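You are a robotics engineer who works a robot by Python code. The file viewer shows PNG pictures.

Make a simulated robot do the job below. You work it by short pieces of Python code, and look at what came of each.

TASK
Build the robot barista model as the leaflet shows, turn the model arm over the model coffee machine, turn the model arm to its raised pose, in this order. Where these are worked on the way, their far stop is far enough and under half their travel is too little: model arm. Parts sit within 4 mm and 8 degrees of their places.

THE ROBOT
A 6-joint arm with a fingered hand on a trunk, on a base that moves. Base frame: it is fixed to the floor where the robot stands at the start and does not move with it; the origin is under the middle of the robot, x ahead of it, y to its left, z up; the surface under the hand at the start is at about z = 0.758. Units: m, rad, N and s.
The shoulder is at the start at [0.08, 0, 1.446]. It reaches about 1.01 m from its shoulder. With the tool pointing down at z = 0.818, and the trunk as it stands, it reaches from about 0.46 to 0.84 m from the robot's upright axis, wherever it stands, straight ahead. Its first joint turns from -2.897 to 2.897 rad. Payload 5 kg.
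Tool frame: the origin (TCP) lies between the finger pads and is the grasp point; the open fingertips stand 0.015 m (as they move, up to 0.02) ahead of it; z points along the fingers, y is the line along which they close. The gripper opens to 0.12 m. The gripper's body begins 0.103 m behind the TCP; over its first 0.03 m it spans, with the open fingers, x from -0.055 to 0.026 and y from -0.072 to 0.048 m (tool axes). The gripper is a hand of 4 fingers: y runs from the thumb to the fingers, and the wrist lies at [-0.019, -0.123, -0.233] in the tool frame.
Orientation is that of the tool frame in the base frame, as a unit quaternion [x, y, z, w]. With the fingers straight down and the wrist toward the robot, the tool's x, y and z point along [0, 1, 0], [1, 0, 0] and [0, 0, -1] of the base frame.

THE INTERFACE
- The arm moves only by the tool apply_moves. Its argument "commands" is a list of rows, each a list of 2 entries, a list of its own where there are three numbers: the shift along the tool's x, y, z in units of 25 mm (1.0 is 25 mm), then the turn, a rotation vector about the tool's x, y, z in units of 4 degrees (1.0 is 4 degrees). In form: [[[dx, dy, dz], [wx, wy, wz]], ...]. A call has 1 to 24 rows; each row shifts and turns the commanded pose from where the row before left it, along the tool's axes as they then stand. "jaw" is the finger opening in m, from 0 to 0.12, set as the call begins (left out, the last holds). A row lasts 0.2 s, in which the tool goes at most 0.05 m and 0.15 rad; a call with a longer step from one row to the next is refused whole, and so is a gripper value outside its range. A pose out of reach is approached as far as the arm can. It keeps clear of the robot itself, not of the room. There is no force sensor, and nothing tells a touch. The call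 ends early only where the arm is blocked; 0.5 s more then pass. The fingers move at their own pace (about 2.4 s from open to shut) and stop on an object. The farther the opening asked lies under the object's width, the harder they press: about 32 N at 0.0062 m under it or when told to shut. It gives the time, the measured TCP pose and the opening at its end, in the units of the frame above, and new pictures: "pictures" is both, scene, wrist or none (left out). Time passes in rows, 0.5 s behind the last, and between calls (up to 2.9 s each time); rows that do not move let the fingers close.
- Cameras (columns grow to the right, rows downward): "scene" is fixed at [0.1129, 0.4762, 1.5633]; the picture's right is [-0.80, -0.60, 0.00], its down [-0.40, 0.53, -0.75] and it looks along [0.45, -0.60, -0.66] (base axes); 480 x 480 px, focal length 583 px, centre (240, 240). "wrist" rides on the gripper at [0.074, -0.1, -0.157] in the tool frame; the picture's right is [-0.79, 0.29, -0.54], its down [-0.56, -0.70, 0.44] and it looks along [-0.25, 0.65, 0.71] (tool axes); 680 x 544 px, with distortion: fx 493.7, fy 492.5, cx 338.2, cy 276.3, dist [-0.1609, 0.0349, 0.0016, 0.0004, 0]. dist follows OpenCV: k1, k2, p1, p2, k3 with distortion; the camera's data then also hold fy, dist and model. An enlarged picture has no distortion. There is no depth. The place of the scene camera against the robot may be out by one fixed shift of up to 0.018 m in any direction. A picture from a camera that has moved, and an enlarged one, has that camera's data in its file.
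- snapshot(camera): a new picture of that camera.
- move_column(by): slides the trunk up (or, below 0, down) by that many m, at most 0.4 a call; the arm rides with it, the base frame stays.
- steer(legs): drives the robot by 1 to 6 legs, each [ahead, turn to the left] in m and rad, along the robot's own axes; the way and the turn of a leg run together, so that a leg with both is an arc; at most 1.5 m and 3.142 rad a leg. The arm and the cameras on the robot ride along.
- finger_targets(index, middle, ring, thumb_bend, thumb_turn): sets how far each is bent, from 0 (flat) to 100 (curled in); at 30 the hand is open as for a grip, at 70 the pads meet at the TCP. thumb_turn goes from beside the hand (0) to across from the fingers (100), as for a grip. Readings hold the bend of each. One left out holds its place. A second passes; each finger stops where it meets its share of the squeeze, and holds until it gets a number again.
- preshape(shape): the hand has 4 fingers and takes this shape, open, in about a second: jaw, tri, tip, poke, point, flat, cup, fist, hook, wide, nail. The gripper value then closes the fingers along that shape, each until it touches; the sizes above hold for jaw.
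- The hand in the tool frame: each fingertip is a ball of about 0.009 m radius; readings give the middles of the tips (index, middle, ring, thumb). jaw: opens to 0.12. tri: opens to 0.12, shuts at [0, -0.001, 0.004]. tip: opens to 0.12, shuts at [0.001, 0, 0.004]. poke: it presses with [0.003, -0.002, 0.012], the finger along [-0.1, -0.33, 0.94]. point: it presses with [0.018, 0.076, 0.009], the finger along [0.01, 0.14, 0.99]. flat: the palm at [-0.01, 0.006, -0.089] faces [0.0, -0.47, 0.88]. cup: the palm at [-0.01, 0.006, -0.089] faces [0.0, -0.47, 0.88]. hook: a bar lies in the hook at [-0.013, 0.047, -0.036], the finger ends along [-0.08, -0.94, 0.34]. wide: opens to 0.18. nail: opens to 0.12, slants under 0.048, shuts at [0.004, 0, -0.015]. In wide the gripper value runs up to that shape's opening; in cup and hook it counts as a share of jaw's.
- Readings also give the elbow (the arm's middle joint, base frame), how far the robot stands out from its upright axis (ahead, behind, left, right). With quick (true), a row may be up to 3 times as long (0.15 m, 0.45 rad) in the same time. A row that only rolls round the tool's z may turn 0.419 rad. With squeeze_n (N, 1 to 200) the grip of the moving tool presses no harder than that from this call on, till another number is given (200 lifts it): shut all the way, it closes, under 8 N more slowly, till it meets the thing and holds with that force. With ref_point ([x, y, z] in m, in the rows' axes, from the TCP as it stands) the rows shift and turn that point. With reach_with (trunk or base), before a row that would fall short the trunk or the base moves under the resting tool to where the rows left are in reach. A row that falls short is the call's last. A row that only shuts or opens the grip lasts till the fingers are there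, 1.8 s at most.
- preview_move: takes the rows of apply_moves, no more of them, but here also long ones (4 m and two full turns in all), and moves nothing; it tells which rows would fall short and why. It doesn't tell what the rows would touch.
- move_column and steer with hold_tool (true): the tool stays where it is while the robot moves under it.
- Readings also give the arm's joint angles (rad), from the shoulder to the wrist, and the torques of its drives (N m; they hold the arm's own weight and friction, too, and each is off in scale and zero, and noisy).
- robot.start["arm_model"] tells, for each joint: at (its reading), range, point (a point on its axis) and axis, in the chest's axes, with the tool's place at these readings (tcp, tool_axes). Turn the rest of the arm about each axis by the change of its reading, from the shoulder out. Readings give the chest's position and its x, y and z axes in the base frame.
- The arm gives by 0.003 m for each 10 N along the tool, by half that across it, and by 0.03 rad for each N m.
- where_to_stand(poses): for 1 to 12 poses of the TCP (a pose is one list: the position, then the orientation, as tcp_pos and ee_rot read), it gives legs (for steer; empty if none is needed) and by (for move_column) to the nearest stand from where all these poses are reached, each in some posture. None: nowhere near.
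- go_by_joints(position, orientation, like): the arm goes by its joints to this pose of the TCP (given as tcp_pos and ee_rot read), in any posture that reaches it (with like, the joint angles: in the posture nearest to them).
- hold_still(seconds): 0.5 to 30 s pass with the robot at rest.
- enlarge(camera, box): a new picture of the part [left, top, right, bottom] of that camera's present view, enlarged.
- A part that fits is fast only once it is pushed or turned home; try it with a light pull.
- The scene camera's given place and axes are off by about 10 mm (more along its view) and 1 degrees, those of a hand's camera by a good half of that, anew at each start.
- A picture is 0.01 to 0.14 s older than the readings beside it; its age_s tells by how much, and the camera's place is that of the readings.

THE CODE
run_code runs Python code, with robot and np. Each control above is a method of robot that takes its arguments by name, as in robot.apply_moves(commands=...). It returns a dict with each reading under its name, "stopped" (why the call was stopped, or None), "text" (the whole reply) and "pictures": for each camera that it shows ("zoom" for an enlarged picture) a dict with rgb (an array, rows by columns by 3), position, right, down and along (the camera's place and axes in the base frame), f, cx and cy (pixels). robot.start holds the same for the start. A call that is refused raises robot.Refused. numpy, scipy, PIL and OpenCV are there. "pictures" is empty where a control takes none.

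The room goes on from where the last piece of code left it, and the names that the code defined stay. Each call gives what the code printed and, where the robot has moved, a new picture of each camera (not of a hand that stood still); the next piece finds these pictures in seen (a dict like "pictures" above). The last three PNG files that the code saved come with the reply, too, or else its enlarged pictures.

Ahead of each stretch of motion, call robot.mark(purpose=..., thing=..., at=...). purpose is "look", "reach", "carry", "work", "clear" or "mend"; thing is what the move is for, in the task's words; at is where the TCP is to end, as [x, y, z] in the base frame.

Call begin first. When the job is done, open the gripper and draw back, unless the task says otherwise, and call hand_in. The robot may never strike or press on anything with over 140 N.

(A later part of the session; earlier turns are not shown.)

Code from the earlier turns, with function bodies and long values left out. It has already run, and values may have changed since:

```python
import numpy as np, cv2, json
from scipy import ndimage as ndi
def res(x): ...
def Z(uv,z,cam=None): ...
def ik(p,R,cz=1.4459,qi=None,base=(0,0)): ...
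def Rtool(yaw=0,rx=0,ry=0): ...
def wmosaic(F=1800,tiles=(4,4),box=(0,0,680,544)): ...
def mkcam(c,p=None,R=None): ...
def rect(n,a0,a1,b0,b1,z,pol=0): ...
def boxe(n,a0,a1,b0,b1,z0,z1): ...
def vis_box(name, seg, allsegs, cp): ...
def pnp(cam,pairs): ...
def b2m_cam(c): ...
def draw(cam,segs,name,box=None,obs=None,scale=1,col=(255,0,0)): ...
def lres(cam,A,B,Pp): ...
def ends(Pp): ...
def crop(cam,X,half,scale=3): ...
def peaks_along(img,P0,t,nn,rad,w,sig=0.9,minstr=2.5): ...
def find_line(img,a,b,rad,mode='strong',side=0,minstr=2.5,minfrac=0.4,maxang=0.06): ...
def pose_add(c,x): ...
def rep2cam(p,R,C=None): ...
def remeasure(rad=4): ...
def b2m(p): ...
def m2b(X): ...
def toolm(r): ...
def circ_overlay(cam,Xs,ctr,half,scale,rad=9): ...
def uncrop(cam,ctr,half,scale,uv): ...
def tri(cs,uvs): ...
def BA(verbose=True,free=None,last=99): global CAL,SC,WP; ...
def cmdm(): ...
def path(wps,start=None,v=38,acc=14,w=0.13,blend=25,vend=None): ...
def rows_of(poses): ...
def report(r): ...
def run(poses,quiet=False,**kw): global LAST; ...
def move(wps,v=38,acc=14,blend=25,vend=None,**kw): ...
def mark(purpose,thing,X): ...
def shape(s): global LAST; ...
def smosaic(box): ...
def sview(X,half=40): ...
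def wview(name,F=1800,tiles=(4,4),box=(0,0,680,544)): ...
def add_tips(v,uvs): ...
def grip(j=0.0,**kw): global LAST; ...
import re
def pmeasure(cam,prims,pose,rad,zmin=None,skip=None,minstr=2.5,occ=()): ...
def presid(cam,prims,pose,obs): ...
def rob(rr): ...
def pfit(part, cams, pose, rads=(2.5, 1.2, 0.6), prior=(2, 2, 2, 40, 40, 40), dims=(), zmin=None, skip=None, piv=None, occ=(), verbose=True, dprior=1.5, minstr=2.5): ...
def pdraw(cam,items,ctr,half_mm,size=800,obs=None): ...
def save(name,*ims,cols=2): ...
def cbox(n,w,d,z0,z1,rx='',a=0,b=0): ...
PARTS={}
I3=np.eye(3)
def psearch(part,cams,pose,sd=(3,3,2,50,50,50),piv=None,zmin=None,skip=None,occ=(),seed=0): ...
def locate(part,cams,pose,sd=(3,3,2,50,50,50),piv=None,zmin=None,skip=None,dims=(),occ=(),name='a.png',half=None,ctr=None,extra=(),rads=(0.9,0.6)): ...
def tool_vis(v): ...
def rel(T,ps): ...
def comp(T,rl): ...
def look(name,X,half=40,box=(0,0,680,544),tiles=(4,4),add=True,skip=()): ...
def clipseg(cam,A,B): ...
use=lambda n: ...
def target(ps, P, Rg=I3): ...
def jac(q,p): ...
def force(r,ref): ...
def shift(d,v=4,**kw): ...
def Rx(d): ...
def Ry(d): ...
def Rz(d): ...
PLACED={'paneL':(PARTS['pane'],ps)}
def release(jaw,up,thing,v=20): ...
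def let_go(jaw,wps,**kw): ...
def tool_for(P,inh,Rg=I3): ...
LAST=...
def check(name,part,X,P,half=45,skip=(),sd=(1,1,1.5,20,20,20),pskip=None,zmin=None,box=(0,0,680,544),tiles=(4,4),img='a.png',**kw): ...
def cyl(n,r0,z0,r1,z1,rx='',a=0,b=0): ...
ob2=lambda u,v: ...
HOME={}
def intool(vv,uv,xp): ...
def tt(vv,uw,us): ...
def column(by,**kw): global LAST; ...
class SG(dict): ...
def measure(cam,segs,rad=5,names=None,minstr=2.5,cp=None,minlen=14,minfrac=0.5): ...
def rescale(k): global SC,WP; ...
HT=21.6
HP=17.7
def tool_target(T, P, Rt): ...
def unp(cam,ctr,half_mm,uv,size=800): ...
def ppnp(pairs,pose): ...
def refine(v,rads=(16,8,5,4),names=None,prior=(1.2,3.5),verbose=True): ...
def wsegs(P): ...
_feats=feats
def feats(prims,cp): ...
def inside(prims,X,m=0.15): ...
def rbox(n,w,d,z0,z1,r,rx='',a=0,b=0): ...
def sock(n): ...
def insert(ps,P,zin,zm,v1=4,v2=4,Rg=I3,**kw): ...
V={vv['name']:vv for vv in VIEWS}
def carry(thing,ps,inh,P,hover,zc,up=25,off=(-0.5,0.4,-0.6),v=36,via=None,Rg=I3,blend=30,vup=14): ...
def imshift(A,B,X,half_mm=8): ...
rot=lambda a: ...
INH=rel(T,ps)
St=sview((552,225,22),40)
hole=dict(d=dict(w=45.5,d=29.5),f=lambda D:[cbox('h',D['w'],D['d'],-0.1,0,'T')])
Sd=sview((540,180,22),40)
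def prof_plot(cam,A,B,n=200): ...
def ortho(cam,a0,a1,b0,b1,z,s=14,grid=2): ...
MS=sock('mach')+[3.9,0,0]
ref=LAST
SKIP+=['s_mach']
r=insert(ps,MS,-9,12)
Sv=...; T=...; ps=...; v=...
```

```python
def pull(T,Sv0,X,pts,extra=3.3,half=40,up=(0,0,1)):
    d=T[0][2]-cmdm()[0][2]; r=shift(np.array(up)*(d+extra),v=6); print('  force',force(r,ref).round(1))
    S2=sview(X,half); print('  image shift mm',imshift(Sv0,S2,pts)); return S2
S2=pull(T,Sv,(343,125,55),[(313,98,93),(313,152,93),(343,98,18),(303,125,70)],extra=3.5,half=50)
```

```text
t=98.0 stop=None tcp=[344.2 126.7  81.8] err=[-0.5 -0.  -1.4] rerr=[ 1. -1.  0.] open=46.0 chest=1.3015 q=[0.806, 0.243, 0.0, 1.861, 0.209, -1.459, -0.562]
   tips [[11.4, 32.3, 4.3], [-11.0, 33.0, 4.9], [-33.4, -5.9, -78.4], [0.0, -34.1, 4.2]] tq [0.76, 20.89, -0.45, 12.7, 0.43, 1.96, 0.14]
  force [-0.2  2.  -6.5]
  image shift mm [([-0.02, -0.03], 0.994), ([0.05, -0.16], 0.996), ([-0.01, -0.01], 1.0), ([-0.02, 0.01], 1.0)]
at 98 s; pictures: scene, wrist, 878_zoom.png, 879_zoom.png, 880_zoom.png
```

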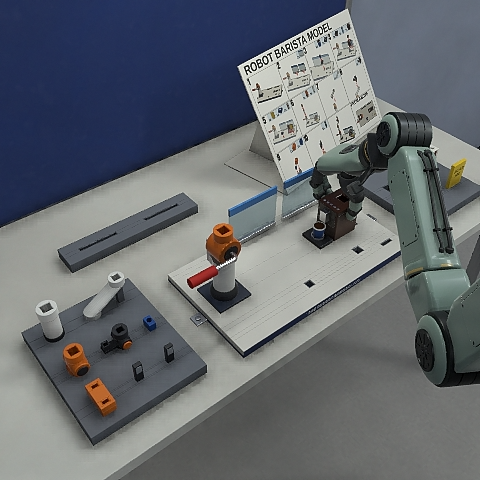

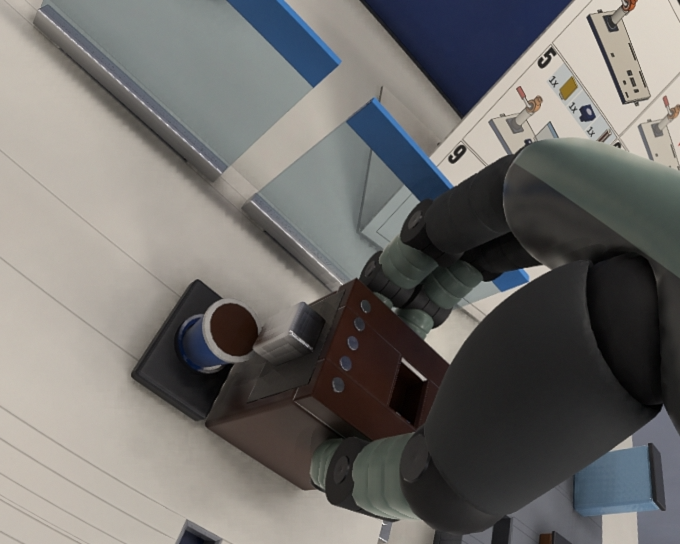

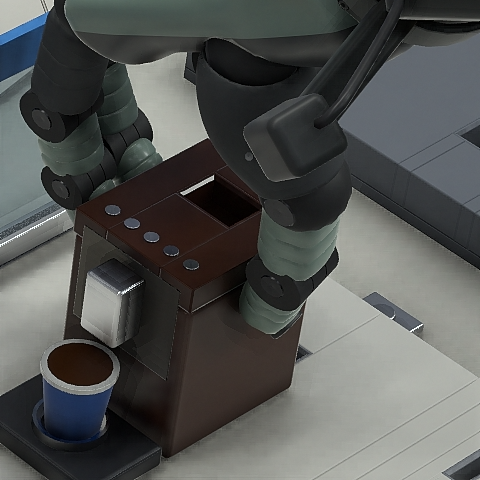

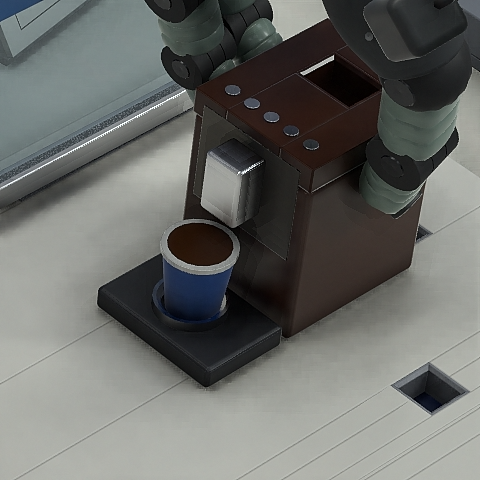

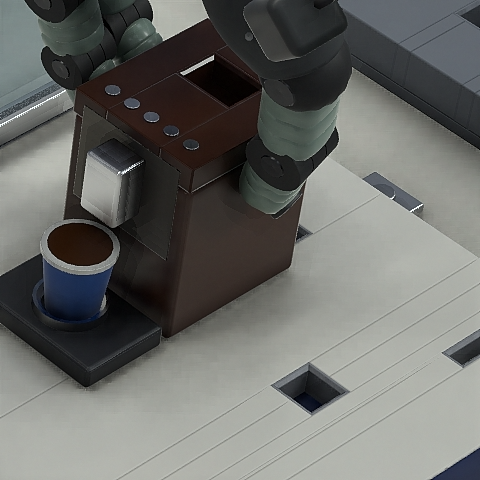

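```python
PLACED['mach']=(PARTS['mach'],ps)
Rg=Ry(-4)@Rtool(0,-1); p,R=cmdm()
mark('reach','bean hopper',(601,140.8,38))
r=let_go(0.064,[(p+[0,0,45],R,20),((520,135,128),Rg),((598,141.5,110),Rg),((600.5,141.5,62),Rg,16)],blend=35)
v,Sv,T=look('W38',(602,140,40),40,add=False)
PARTS['hop']['d'].update(w=30,d=40,r=2,h0=11.8,h=13.8,lw=32,ld=42,pw=14,pd=20,ph=8)
PARTS['hop']['f']=lambda D:[rbox('body',D['w'],D['d'],0,D['h0']+1.5,D['r'],'B|V'),rbox('lid',D['lw'],D['ld'],D['h0'],D['h'],0.6),cbox('peg',D['pw'],D['pd'],-D['ph'],0,'B|V')]
cs=[Sv,v['cam'],V['W17']['cam']]
pp,OB=pfit(PARTS['hop'],cs,((601.6,140.3,HT),I3),rads=(1.2,0.7,0.5),prior=(1,1,.01,.1,.1,3),dims=('w','d','h0','h','lw','ld'),zmin=HT,dprior=0.6); HOME['hop']=pp[0]
save('a.png',*[pdraw(c,[(PARTS['hop'],pp)],pp[0]+[0,0,8],36,size=640,obs=o) for c,o in zip(cs,OB)],cols=3)
print([(T[0]+T[1]@np.array(t)*1000).round(1) for t in r['fingertips']])
```

```text
t=102.5 stop=None tcp=[600.8 141.4  63. ] err=[ 0.3 -0.1  1. ] rerr=[ 1.  2. -3.] open=64.4 chest=1.3013 q=[1.171, 0.756, 0.0, 0.939, 0.503, -1.246, -0.99]
   tips [[11.1, 41.5, 4.5], [-11.5, 41.1, 4.9], [-33.4, -9.1, -66.4], [-0.8, -42.1, 3.6]] tq [0.55, 27.56, -0.31, 10.1, 0.94, 1.02, -0.05]
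W38 n 14 med 0.09 bad {} dp [-0.52 -0.19  0.18] dr [-0.8 -0.2 -0.1] sd [0.07 0.47 0.25 1.66 0.29 0.34]
  tool vis [600.16 141.93  62.88] vs cmd [-0.34  0.43  0.88] [ 0.2  0.  -1.9]
  n 11 med mm 0.25 bad {'bodyV.fr': -0.4, 'bodyV.bl': -0.4, 'lidT.f': 0.5, 'lidB.f': -0.5, 'lidB.l': -0.4}
  n 9 med mm 0.08 bad {}
  n 10 med mm 0.05 bad {'bodyB.l': 0.4}
  pose [601.01 140.43  21.6 ] rot deg [ 0.   -0.    0.24] sd [0.07 0.04 0.01] [0.01 0.01 0.12] {'w': (29.58, 0.2), 'd': (39.73, 0.13), 'h0': (12.28, 0.13), 'h': (13.66, 0.09), 'lw': (32.38, 0.1), 'ld': (42.08, 0.1)}
[array([589.4, 183.5,  58.3]), array([612. , 183.1,  59.5]), array([628.8, 131.6, 131.3]), array([601.2,  99.9,  58.6])]
at 102 s; pictures: scene, wrist, a.png
```

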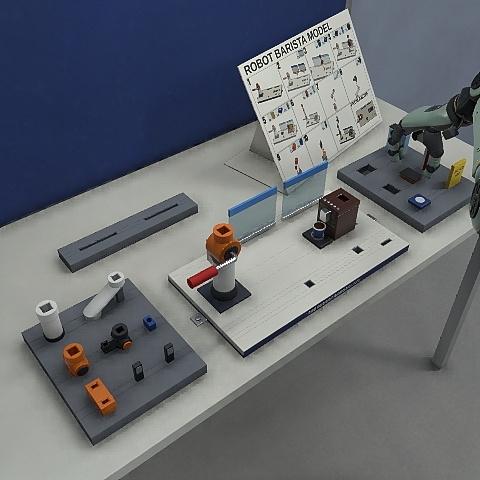

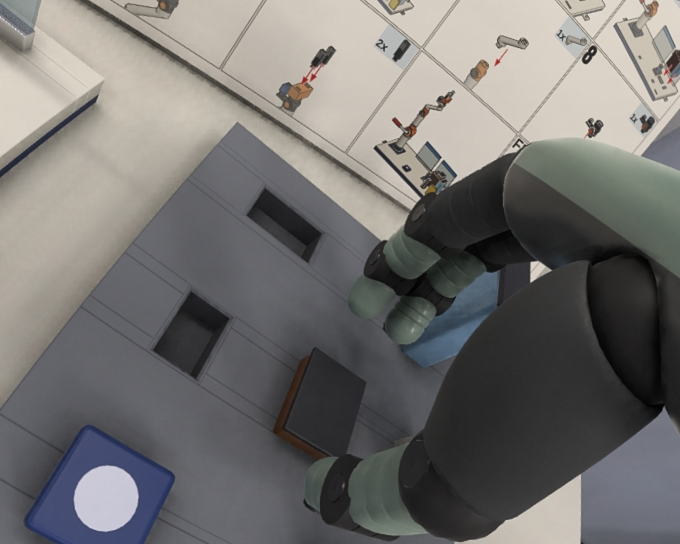

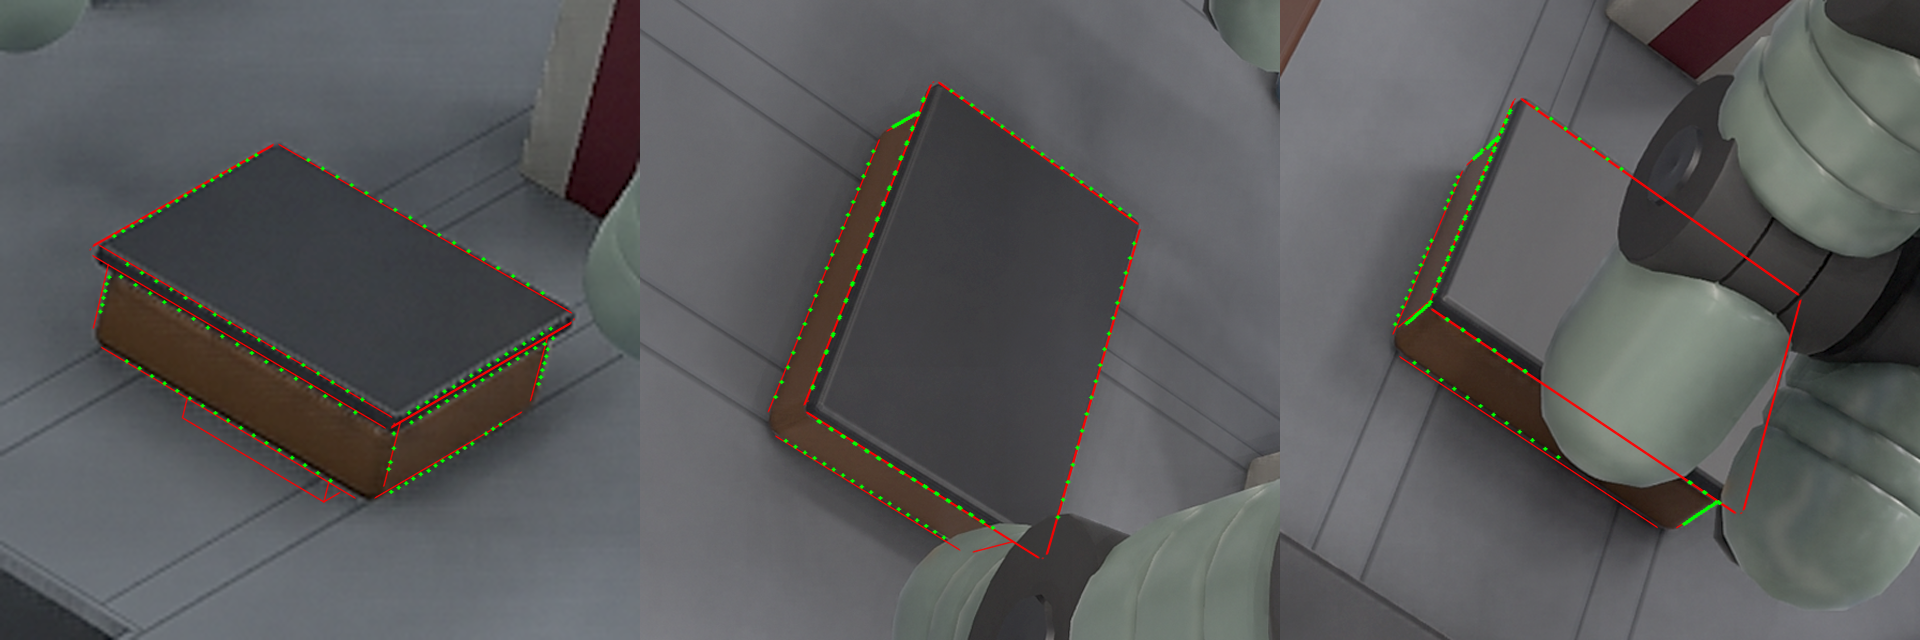

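```python
def feats(prims,cp,every=False):
    F=_feats([p for p in prims if p[0]!='rbox'],cp)
    for pr in prims:
        if pr[0]!='rbox': continue
        r=pr[9]; lo=np.array(pr[2:8:2],float)+r; hi=np.array(pr[3:8:2],float)-r; ctr=(lo+hi)/2
        for n,(A,B) in boxe(pr[1],lo[0],hi[0],lo[1],hi[1],lo[2],hi[2]).items():
            if not re.search(pr[8],n[len(pr[1]):]): continue
            t=(B-A)/np.linalg.norm(B-A); out=np.sign(np.round((A+B)/2-ctr,6)); d=cp-A; d-=t*(d@t); D=np.linalg.norm(d); d/=D; e=np.cross(t,d); e*=1 if e@out>=0 else -1
            if not every and (e*out).min()<-0.03: continue
            nrm=d*r/D+e*np.sqrt(1-(r/D)**2); F[n]=A+nrm*r+np.linspace(0,1,21)[:,None]*(B-A)
    return F
def presid(cam,prims,pose,obs):
    p,R=pose; F=feats(prims,R.T@(cam.p-p),True)
    return {n:((cam.proj(p+F[n][I]@R.T)-uv)*nn).sum(1) for n,(I,uv,nn,w) in obs.items()}
PARTS['hop']['d'].update(w=30,d=40,r=2,h0=11.6,h=13.8,lw=32,ld=42)
pp,OB=pfit(PARTS['hop'],cs,((601.4,140.3,HT),I3),rads=(0.9,0.6),prior=(1,1,.01,.1,.1,3),dims=('w','d','h0','h','lw','ld'),zmin=HT,dprior=0.5); HOME['hop']=pp[0]
r=move([tool_target(T,(600.6,140.9,37.9),Rg)],v=11,vend=3,jaw=0.052); ref=r
r=grip(0.0,squeeze_n=16)
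v=wview('W39'); refine(v); T=tool_vis(v); Sv=sview((602,140,35),40); print(T[0])
ps=locate(PARTS['hop'],[Sv,v['cam']],(HOME['hop'],I3),sd=(1,1,.5,30,30,20),zmin=HT-1); INH=rel(T,ps); print(INH[0])
for t in r['fingertips']: print((ps[1].T@(T[0]+T[1]@np.array(t)*1000-ps[0])).round(1))
```

```text
n 8 med mm 0.25 bad {'bodyV.fr': -0.4, 'bodyV.bl': -0.4, 'lidB.f': -0.4}
  n 7 med mm 0.08 bad {}
  n 7 med mm 0.1 bad {'bodyB.l': 0.4}
  pose [601.07 140.46  21.6 ] rot deg [0.   0.   0.13] sd [0.08 0.04 0.01] [0.01 0.01 0.13] {'w': (29.56, 0.21), 'd': (39.86, 0.13), 'h0': (11.75, 0.21), 'h': (13.96, 0.16), 'lw': (31.75, 0.24), 'ld': (41.66, 0.19)}
t=103.5 stop=None tcp=[600.9 140.4  39. ] err=[ 0.  -0.1  2. ] rerr=[ 1.  2. -5.] open=51.2 chest=1.3013 q=[1.171, 0.752, 0.0, 0.871, 0.515, -1.183, -1.028]
   tips [[10.5, 34.5, 4.8], [-11.8, 35.3, 5.0], [-33.4, -9.1, -66.4], [-0.3, -35.4, 2.8]] tq [-0.06, 28.8, -0.64, 9.57, 0.92, 0.88, 0.04]
t=104.6 stop=None tcp=[600.7 140.7  39. ] err=[-0.3  0.2  2. ] rerr=[ 1.  2. -5.] open=39.0 chest=1.3013 q=[1.171, 0.752, 0.0, 0.871, 0.515, -1.183, -1.028]
   tips [[10.5, 27.3, 4.9], [-11.9, 27.4, 4.1], [-32.4, -7.5, -67.8], [-0.3, -28.8, 2.6]] tq [0.59, 27.8, -0.81, 9.83, 0.67, 0.66, -0.02]
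W39 n 14 med 0.07 bad {} dp [-0.78 -0.88 -1.13] dr [ 1.7 -2.5  0.1] sd [0.05 0.37 0.21 1.34 0.26 0.31]
[599.5263 141.1433  37.6582]
  search [ -0.1  -0.9   0.5   9.4  -1.3 -10.2] score 0.32
  n 7 med mm 0.15 bad {'lidB.f': 0.5}
  n 6 med mm 0.04 bad {}
  pose [600.79 139.63  22.34] rot deg [ 0.98 -0.1  -0.19] sd [0.15 0.17 0.19] [0.4  0.32 0.29] {}
[-0.1723 -1.8045 15.3341]
[-11.5  29.1   9.7]
[10.8 29.2 12.1]
[26.4 -5.8 85.2]
[ -0.7 -27.   12.7]
at 105 s; pictures: scene, wrist, a.png
```

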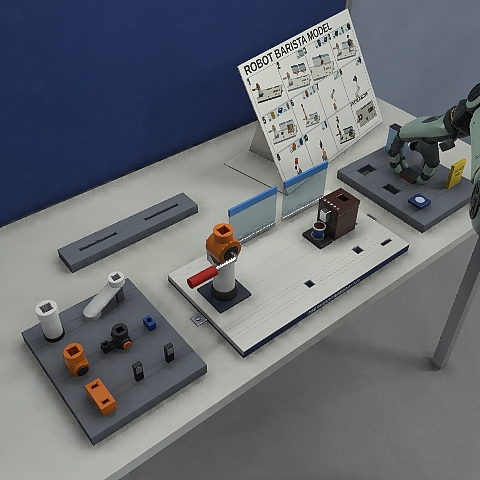

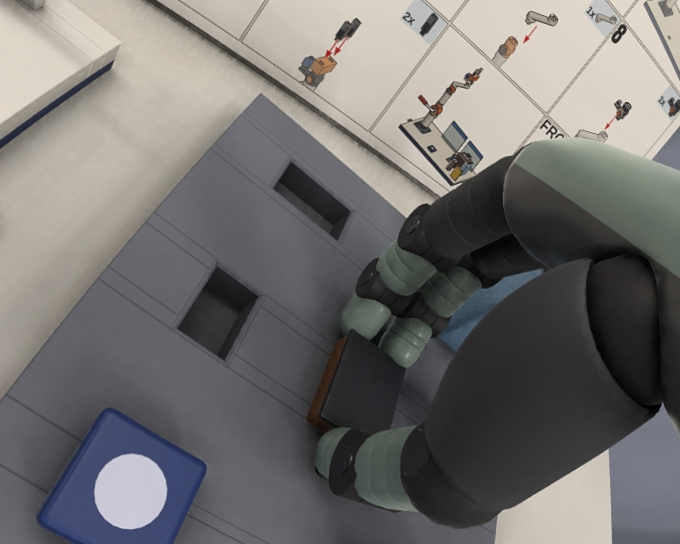

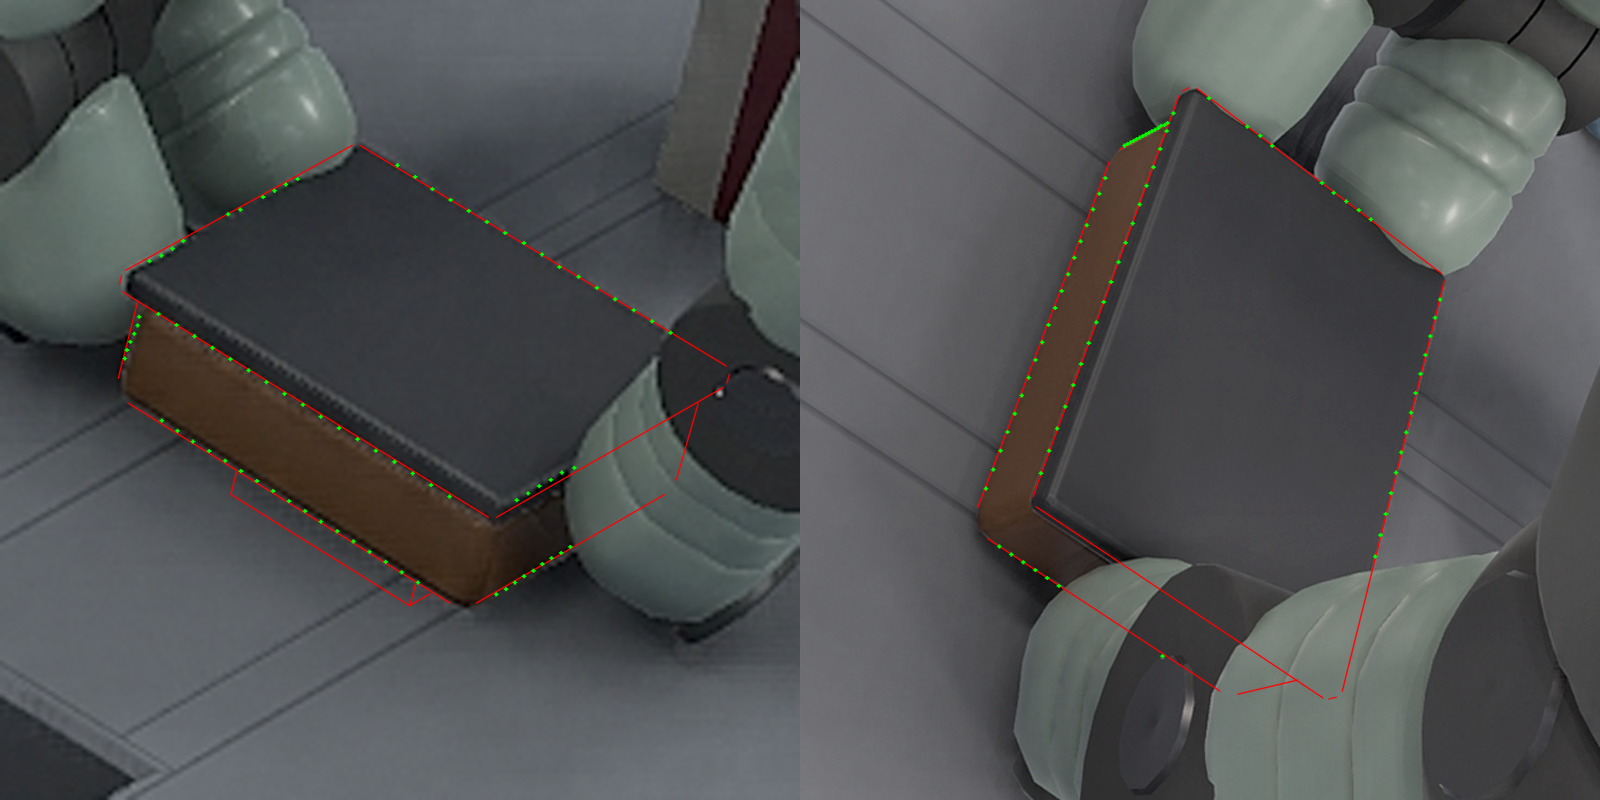

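```python
pm,Rm=PLACED['mach'][1]; HS=pm+Rm@np.array([10.1,0,75.94]); print(HS)
r=carry('bean hopper',ps,INH,HS,14,142,up=22,off=(0.5,0.3,0),v=34)
v,Sv,T=look('W40',(350,125,95),45,add=False)
ps=locate(PARTS['hop'],[Sv,v['cam']],comp(T,INH),sd=(1.5,1.5,1.5,60,60,30),skip='peg',piv=(0,0,12),extra=[PLACED['mach']],half=45); INH=rel(T,ps); print(INH[0])
St=sview((601,140,22),40); save('b.png',ortho(St,580,625,118,163,HT,16),cols=1)
```

```text
[353.7661 125.0018  93.6915]
t=107.9 stop=None tcp=[353.5 128.1 124.5] err=[0.5 1.1 1.5] rerr=[ 1. -2. -2.] open=36.2 chest=1.3013 q=[0.862, 0.335, 0.0, 1.862, 0.307, -1.611, -0.527]
   tips [[11.6, 25.7, 5.4], [-10.6, 26.8, 4.0], [-33.6, -5.1, -77.1], [-0.3, -28.8, 2.6]] tq [-0.34, 18.89, -0.11, 8.6, 0.49, 1.38, 0.07]
W40 n 33 med 0.48 bad {'rkB.f#1': -2.6, 's_milk.r': 2.4, 's_milk.b': 1.9} dp [-1.79  1.39 -1.07] dr [ 1.3 -0.9  1. ] sd [0.07 0.07 0.07 0.24 0.15 0.19]
  tool vis [352.84 128.19 123.44] vs cmd [-0.19  1.12  0.45] [ 1.8 -1.8 -0.6]
  search [-0.  -0.3  0.3 -7.3 -9.3  2. ] score 0.35
  n 6 med mm 0.08 bad {}
  n 6 med mm 0.02 bad {}
  pose [354.3  126.24 108.29] rot deg [-0.04 -0.88  0.26] sd [0.14 0.15 0.22] [0.43 0.3  0.29] {}
[-0.3772 -2.0051 15.1999]
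at 108 s; pictures: scene, wrist, a.png, b.png
```

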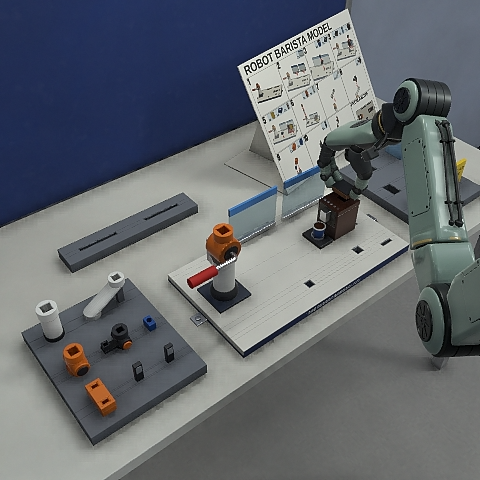

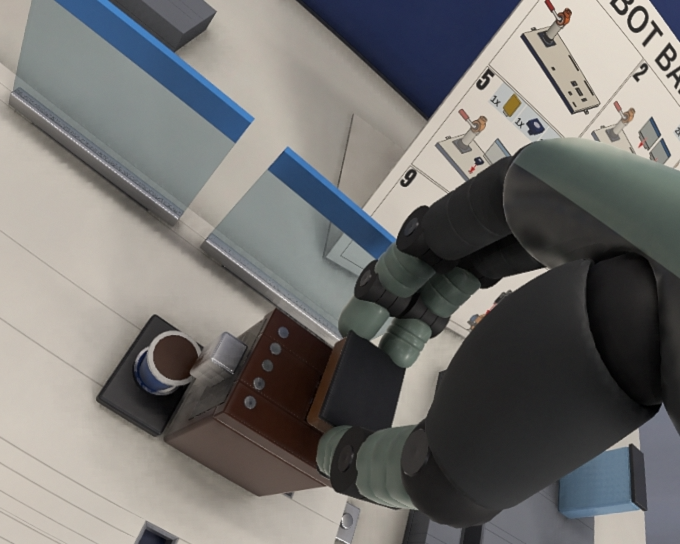

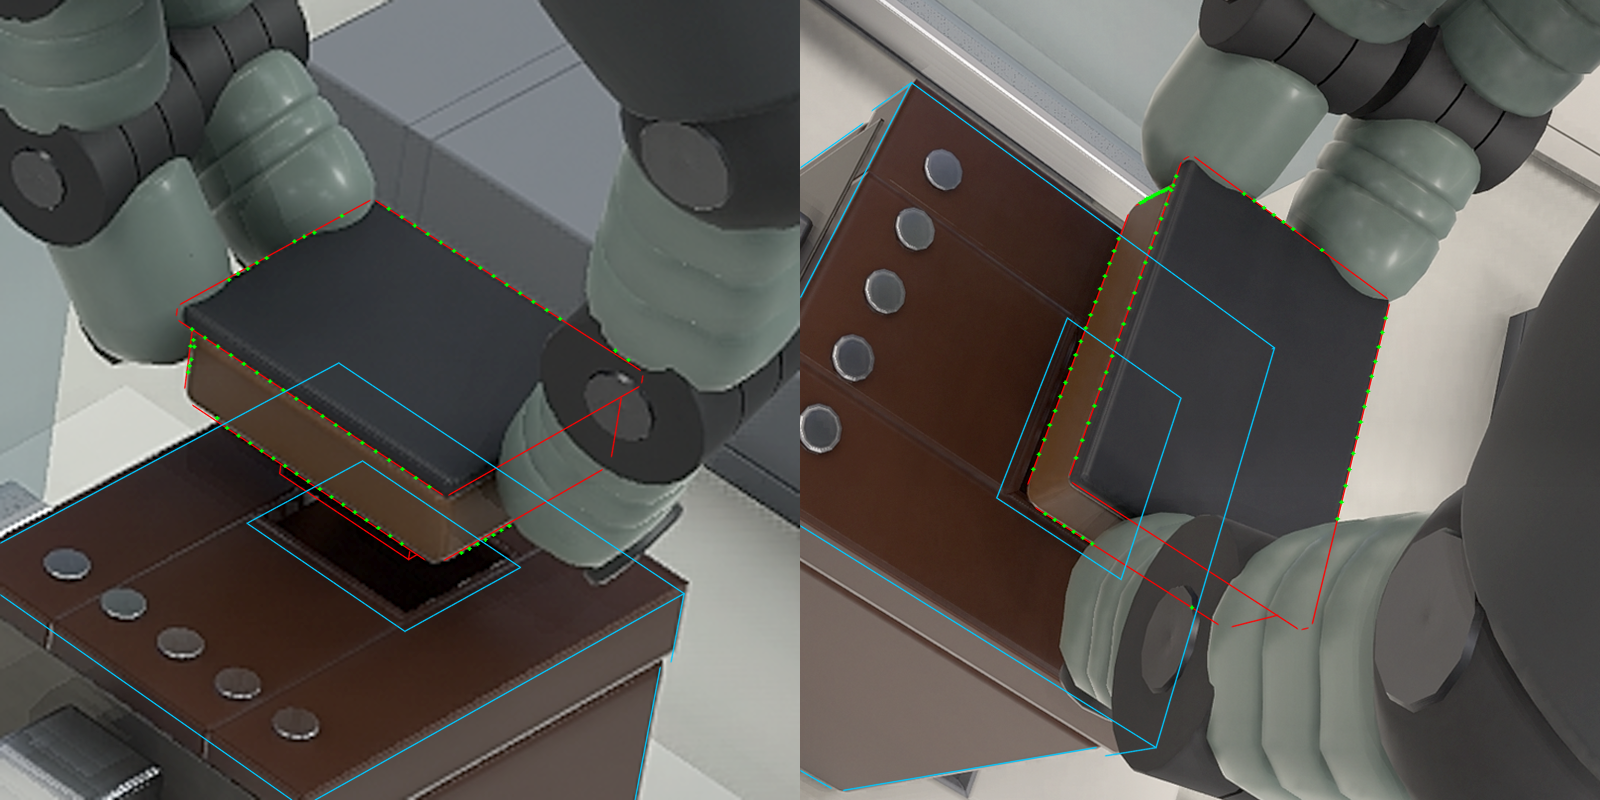

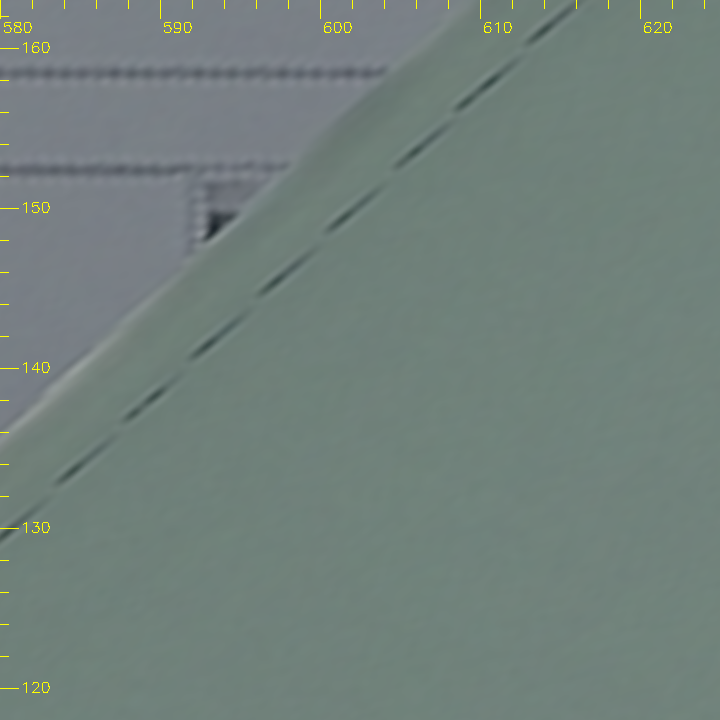

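```python
pm_=locate(PARTS['mach'],[Sv,v['cam']],PLACED['mach'][1],sd=(.6,.6,.6,10,10,10),skip='peg',occ=[(PARTS['hop']['f'](PARTS['hop']['d']),ps)],name='b.png',zmin=HP)
PLACED['mach']=(PARTS['mach'],pm_); HS=pm_[0]+pm_[1]@np.array([10.1,0,75.94]); print(HS)
ref=LAST; mark('work','bean hopper',target(ps,HS)[0])
r=insert(ps,HS,-9,10.5,squeeze_n=26); print(force(r,ref))
ps,T,v,Sv=check('W41',PARTS['hop'],(350,125,95),(HS+[0,0,0.5],I3),half=45,sd=(1,1,2,40,40,20),zmin=HS[2]-0.5,pskip='peg',extra=[PLACED['mach']]); print(rel(T,ps)[0])
```

```text
search [ 0.4 -0.1  1.  -2.3 -5.4 -3.4] score 0.46
  n 14 med mm 0.24 bad {'topT.r': -0.6, 'topV.fl': -0.5, 'sockT.b': 0.5}
  n 10 med mm 0.07 bad {'topV.fl': 0.4, 'sockT.f': 0.4}
  pose [344.08 125.25  18.74] rot deg [ 0.1  -0.31 -0.44] sd [0.08 0.08 0.13] [0.07 0.08 0.11] {}
[353.772  125.0505  94.7309]
t=109.4 stop=None tcp=[352.6 126.9 107.9] err=[-0.1  1.   7.4] rerr=[ 5. -5.  2.] open=33.9 chest=1.3024 q=[0.866, 0.316, 0.0, 1.836, 0.316, -1.567, -0.538]
   tips [[11.6, 25.7, 5.4], [-11.2, 26.0, 5.5], [-33.6, -5.1, -77.1], [-0.3, -28.8, 2.6]] tq [0.11, 12.85, -0.04, 4.33, -0.29, -0.08, -0.16]
[ 0.0506  1.7991 10.0322]
W41 n 29 med 0.45 bad {'s_milk.r': 2.3, 's_milk.b': 1.9} dp [-0.93 -0.62 -1.26] dr [2.1 0.2 0.9] sd [0.07 0.08 0.06 0.25 0.15 0.18]
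  tool vis [352.38 126.88 107.94] vs cmd [-0.36  1.    7.5 ] [ 6.1 -8.7  3.5]
  search [ -0.4  -0.4  -1.2 -13.1  -3.3  -1.5] score 0.32
  n 5 med mm 0.1 bad {'bodyB.l': 0.5}
  n 5 med mm 0.02 bad {}
  pose [353.44 124.9   93.93] rot deg [-0.22 -0.28  0.35] sd [0.19 0.24 0.26] [0.88 0.33 0.55] {}
[-0.1821 -2.1073 14.033 ]
at 109 s; pictures: scene, wrist, b.png, a.png
```

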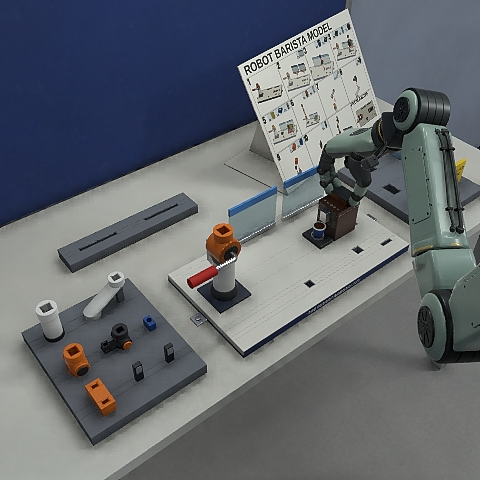

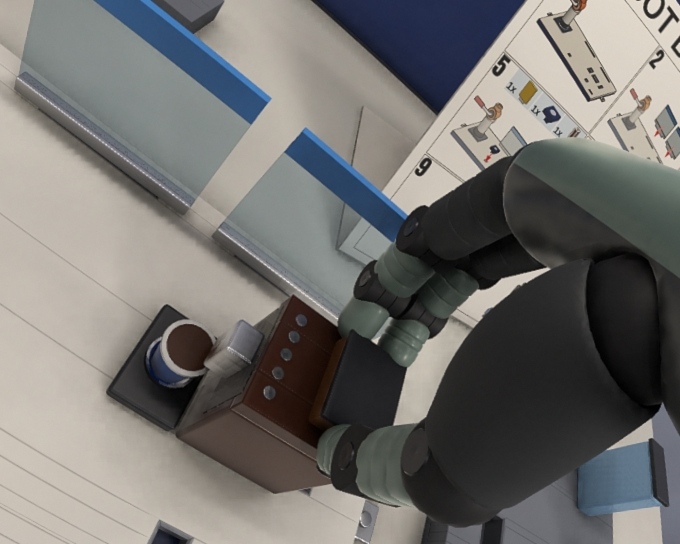

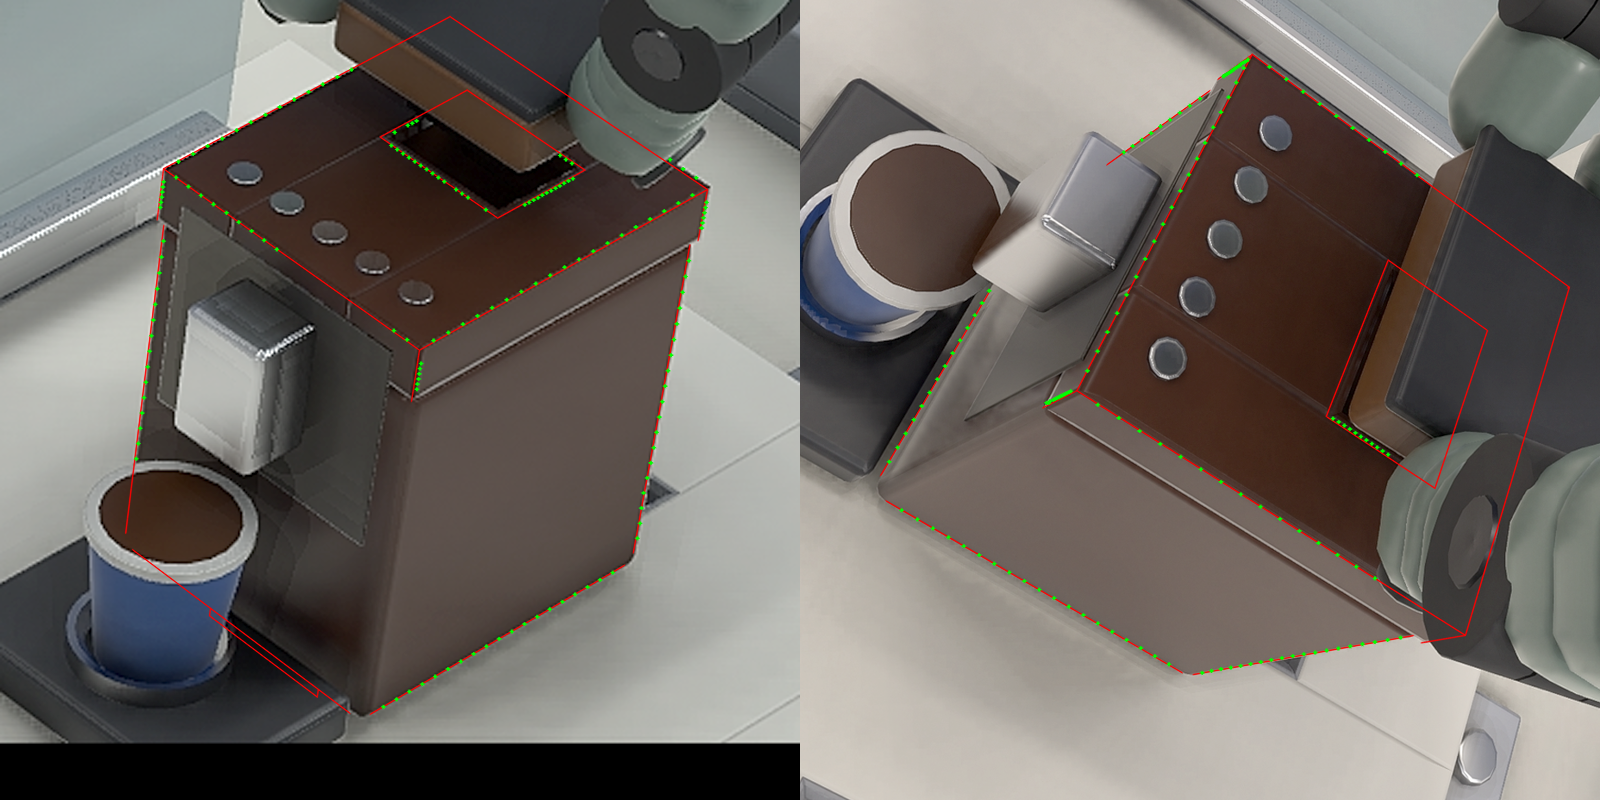

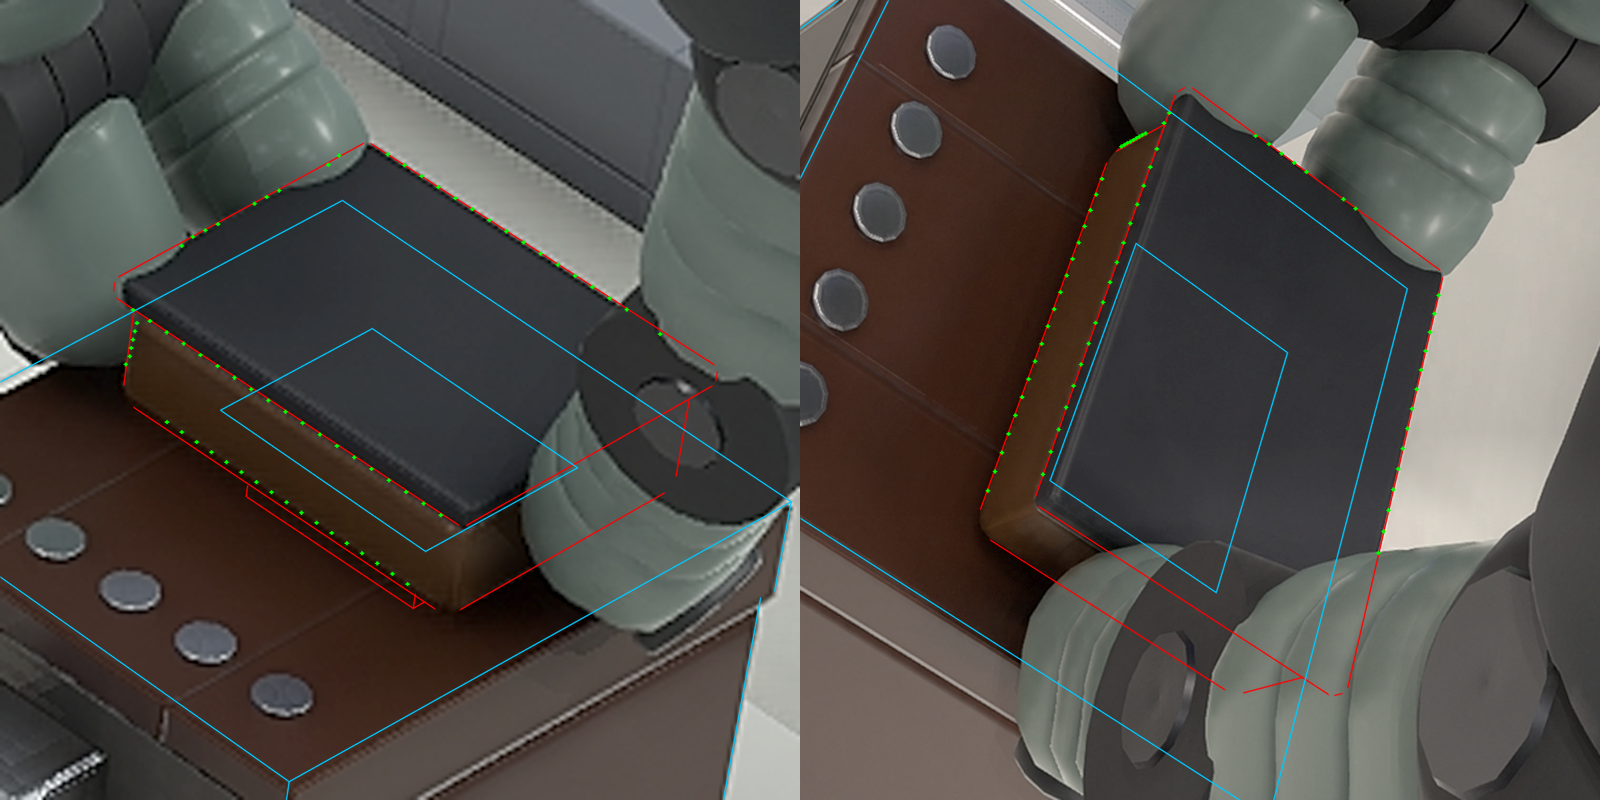

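```python
S3=sview((343,125,55),50)
print(imshift(S2,S3,[(313,98,90),(343,98,18),(303,125,70),(374,98,20),(318,125,94)],6))
pm2=locate(PARTS['mach'],[S3,v['cam']],PLACED['mach'][1],sd=(.6,.6,.6,10,10,10),skip='peg|sock',occ=[(PARTS['hop']['f'](PARTS['hop']['d']),ps)],name='b.png',zmin=HP)
```

```text
[([0.37, 0.3], 0.9), ([0.01, 0.31], 0.972), ([0.54, 0.75], 0.974), ([0.11, 0.06], 0.976), ([0.17, 0.44], 0.978)]
  search [-0.2 -0.3 -0.8 -0.  -2.7  7.5] score 0.46
  n 9 med mm 0.12 bad {'topV.fl': -0.6}
  n 9 med mm 0.05 bad {}
  pose [343.82 125.19  17.53] rot deg [ 0.18 -0.34 -0.22] sd [0.09 0.09 0.16] [0.07 0.08 0.11] {}
at 109 s; pictures: b.png
```

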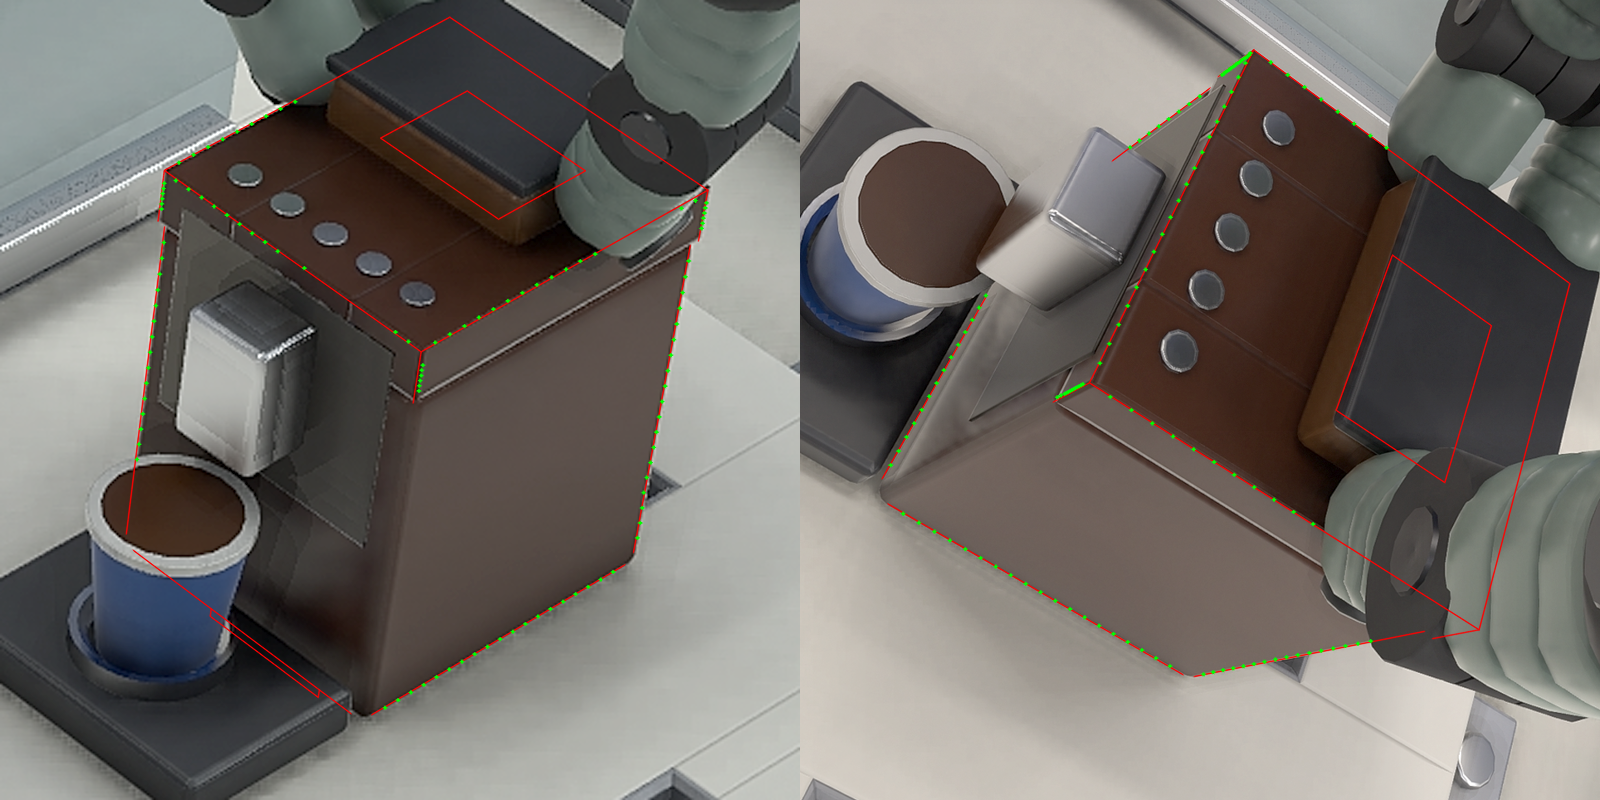

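```python
import inspect
print(PARTS.keys()); 
for k in ['tank','milk','menu','pad','hop','hopper']:
    if k in PARTS: print(k,PARTS[k],HOME.get(k))
print(cmdm(),T,ps,SKIP)
print(HS)
```

```text
dict_keys(['pane', 'drip', 'cup', 'mach', 'tank', 'hop', 'milk', 'menu', 'pad'])
tank {'d': {'w': np.float64(15.512112118949219), 'd': np.float64(49.80469235031516), 'h0': np.float64(68.04677663734341), 'h': np.float64(71.35357726015071), 'lw': np.float64(20.641014241074828), 'ld': np.float64(50.73386783141573), 'pw': 10, 'pd': 32, 'ph': 10}, 'h': 58, 'c': (0, 0, 32), 'f': <function <lambda> at 0x7f47e185e3e0>} [649.8838 225.1511  21.7005]
milk {'d': {'w': np.float64(21.666256986575977), 'd': np.float64(21.620445954133608), 'h': np.float64(56.64470401054551), 'rc': np.float64(3.6425112564668285), 'hc': np.float64(60.57676858679698), 'pw': 14, 'pd': 14, 'ph': 10}, 'h': 48, 'c': (0, 0, 25), 'f': <function <lambda> at 0x7f47e185e660>} [662.5578 140.2497  21.799 ]
menu {'d': {'w': np.float64(42.90155866417179), 'd': np.float64(7.802081891855241), 'h': np.float64(61.438612638160116), 'pw': 24, 'pd': 5, 'ph': 10}, 'h': 50, 'c': (0, 0, 25), 'f': <function <lambda> at 0x7f47e185fa60>} [657.6769  65.2725  21.6004]
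pad {'d': {'w': np.float64(35.89855957244408), 'd': np.float64(35.841379389078824), 'z0': np.float64(6.033937264222574), 'h': np.float64(16.15037714020685), 'rc': np.float64(9.931622490157563), 'nw': 16, 'pw': 12, 'pd': 12, 'ph': 10, 'r': np.float64(3.013759258741314)}, 'h': 35, 'c': (0, 0, 5), 'f': <function <lambda> at 0x7f47e17d6ac0>} [537.5642  65.1887  21.5991]
hop {'d': {'w': np.float64(29.55627997218413), 'd': np.float64(39.86314086434569), 'h0': np.float64(11.754751699013054), 'h': np.float64(13.962429432658306), 'lw': np.float64(31.74537400106781), 'ld': np.float64(41.66217141649102), 'pw': 14, 'pd': 20, 'ph': 8, 'r': 2}, 'h': 35, 'c': (0, 0, 5), 'f': <function <lambda> at 0x7f47e17e4ea0>} [601.0652 140.4574  21.6009]
(array([352.7329, 125.8741, 100.4365]), array([[-0.9985,  0.0017,  0.054 ],
       [ 0.0019,  1.    ,  0.0026],
       [-0.054 ,  0.0027, -0.9985]])) (array([352.3768, 126.8788, 107.9405]), array([[-0.998 , -0.0018,  0.0626],
       [-0.0013,  1.    ,  0.0089],
       [-0.0626,  0.0088, -0.998 ]])) (array([353.4411, 124.8964,  93.9285]), array([[ 1.    , -0.0061, -0.0048],
       [ 0.0061,  1.    ,  0.0039],
       [ 0.0048, -0.0039,  1.    ]])) ['p1', 'p2', 's_slotL', 's_slotR', 'cbT.r', 's_drip', 's_mach']
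[353.772  125.0505  94.7309]
at 109 s; pictures: none, as the robot has not moved
```

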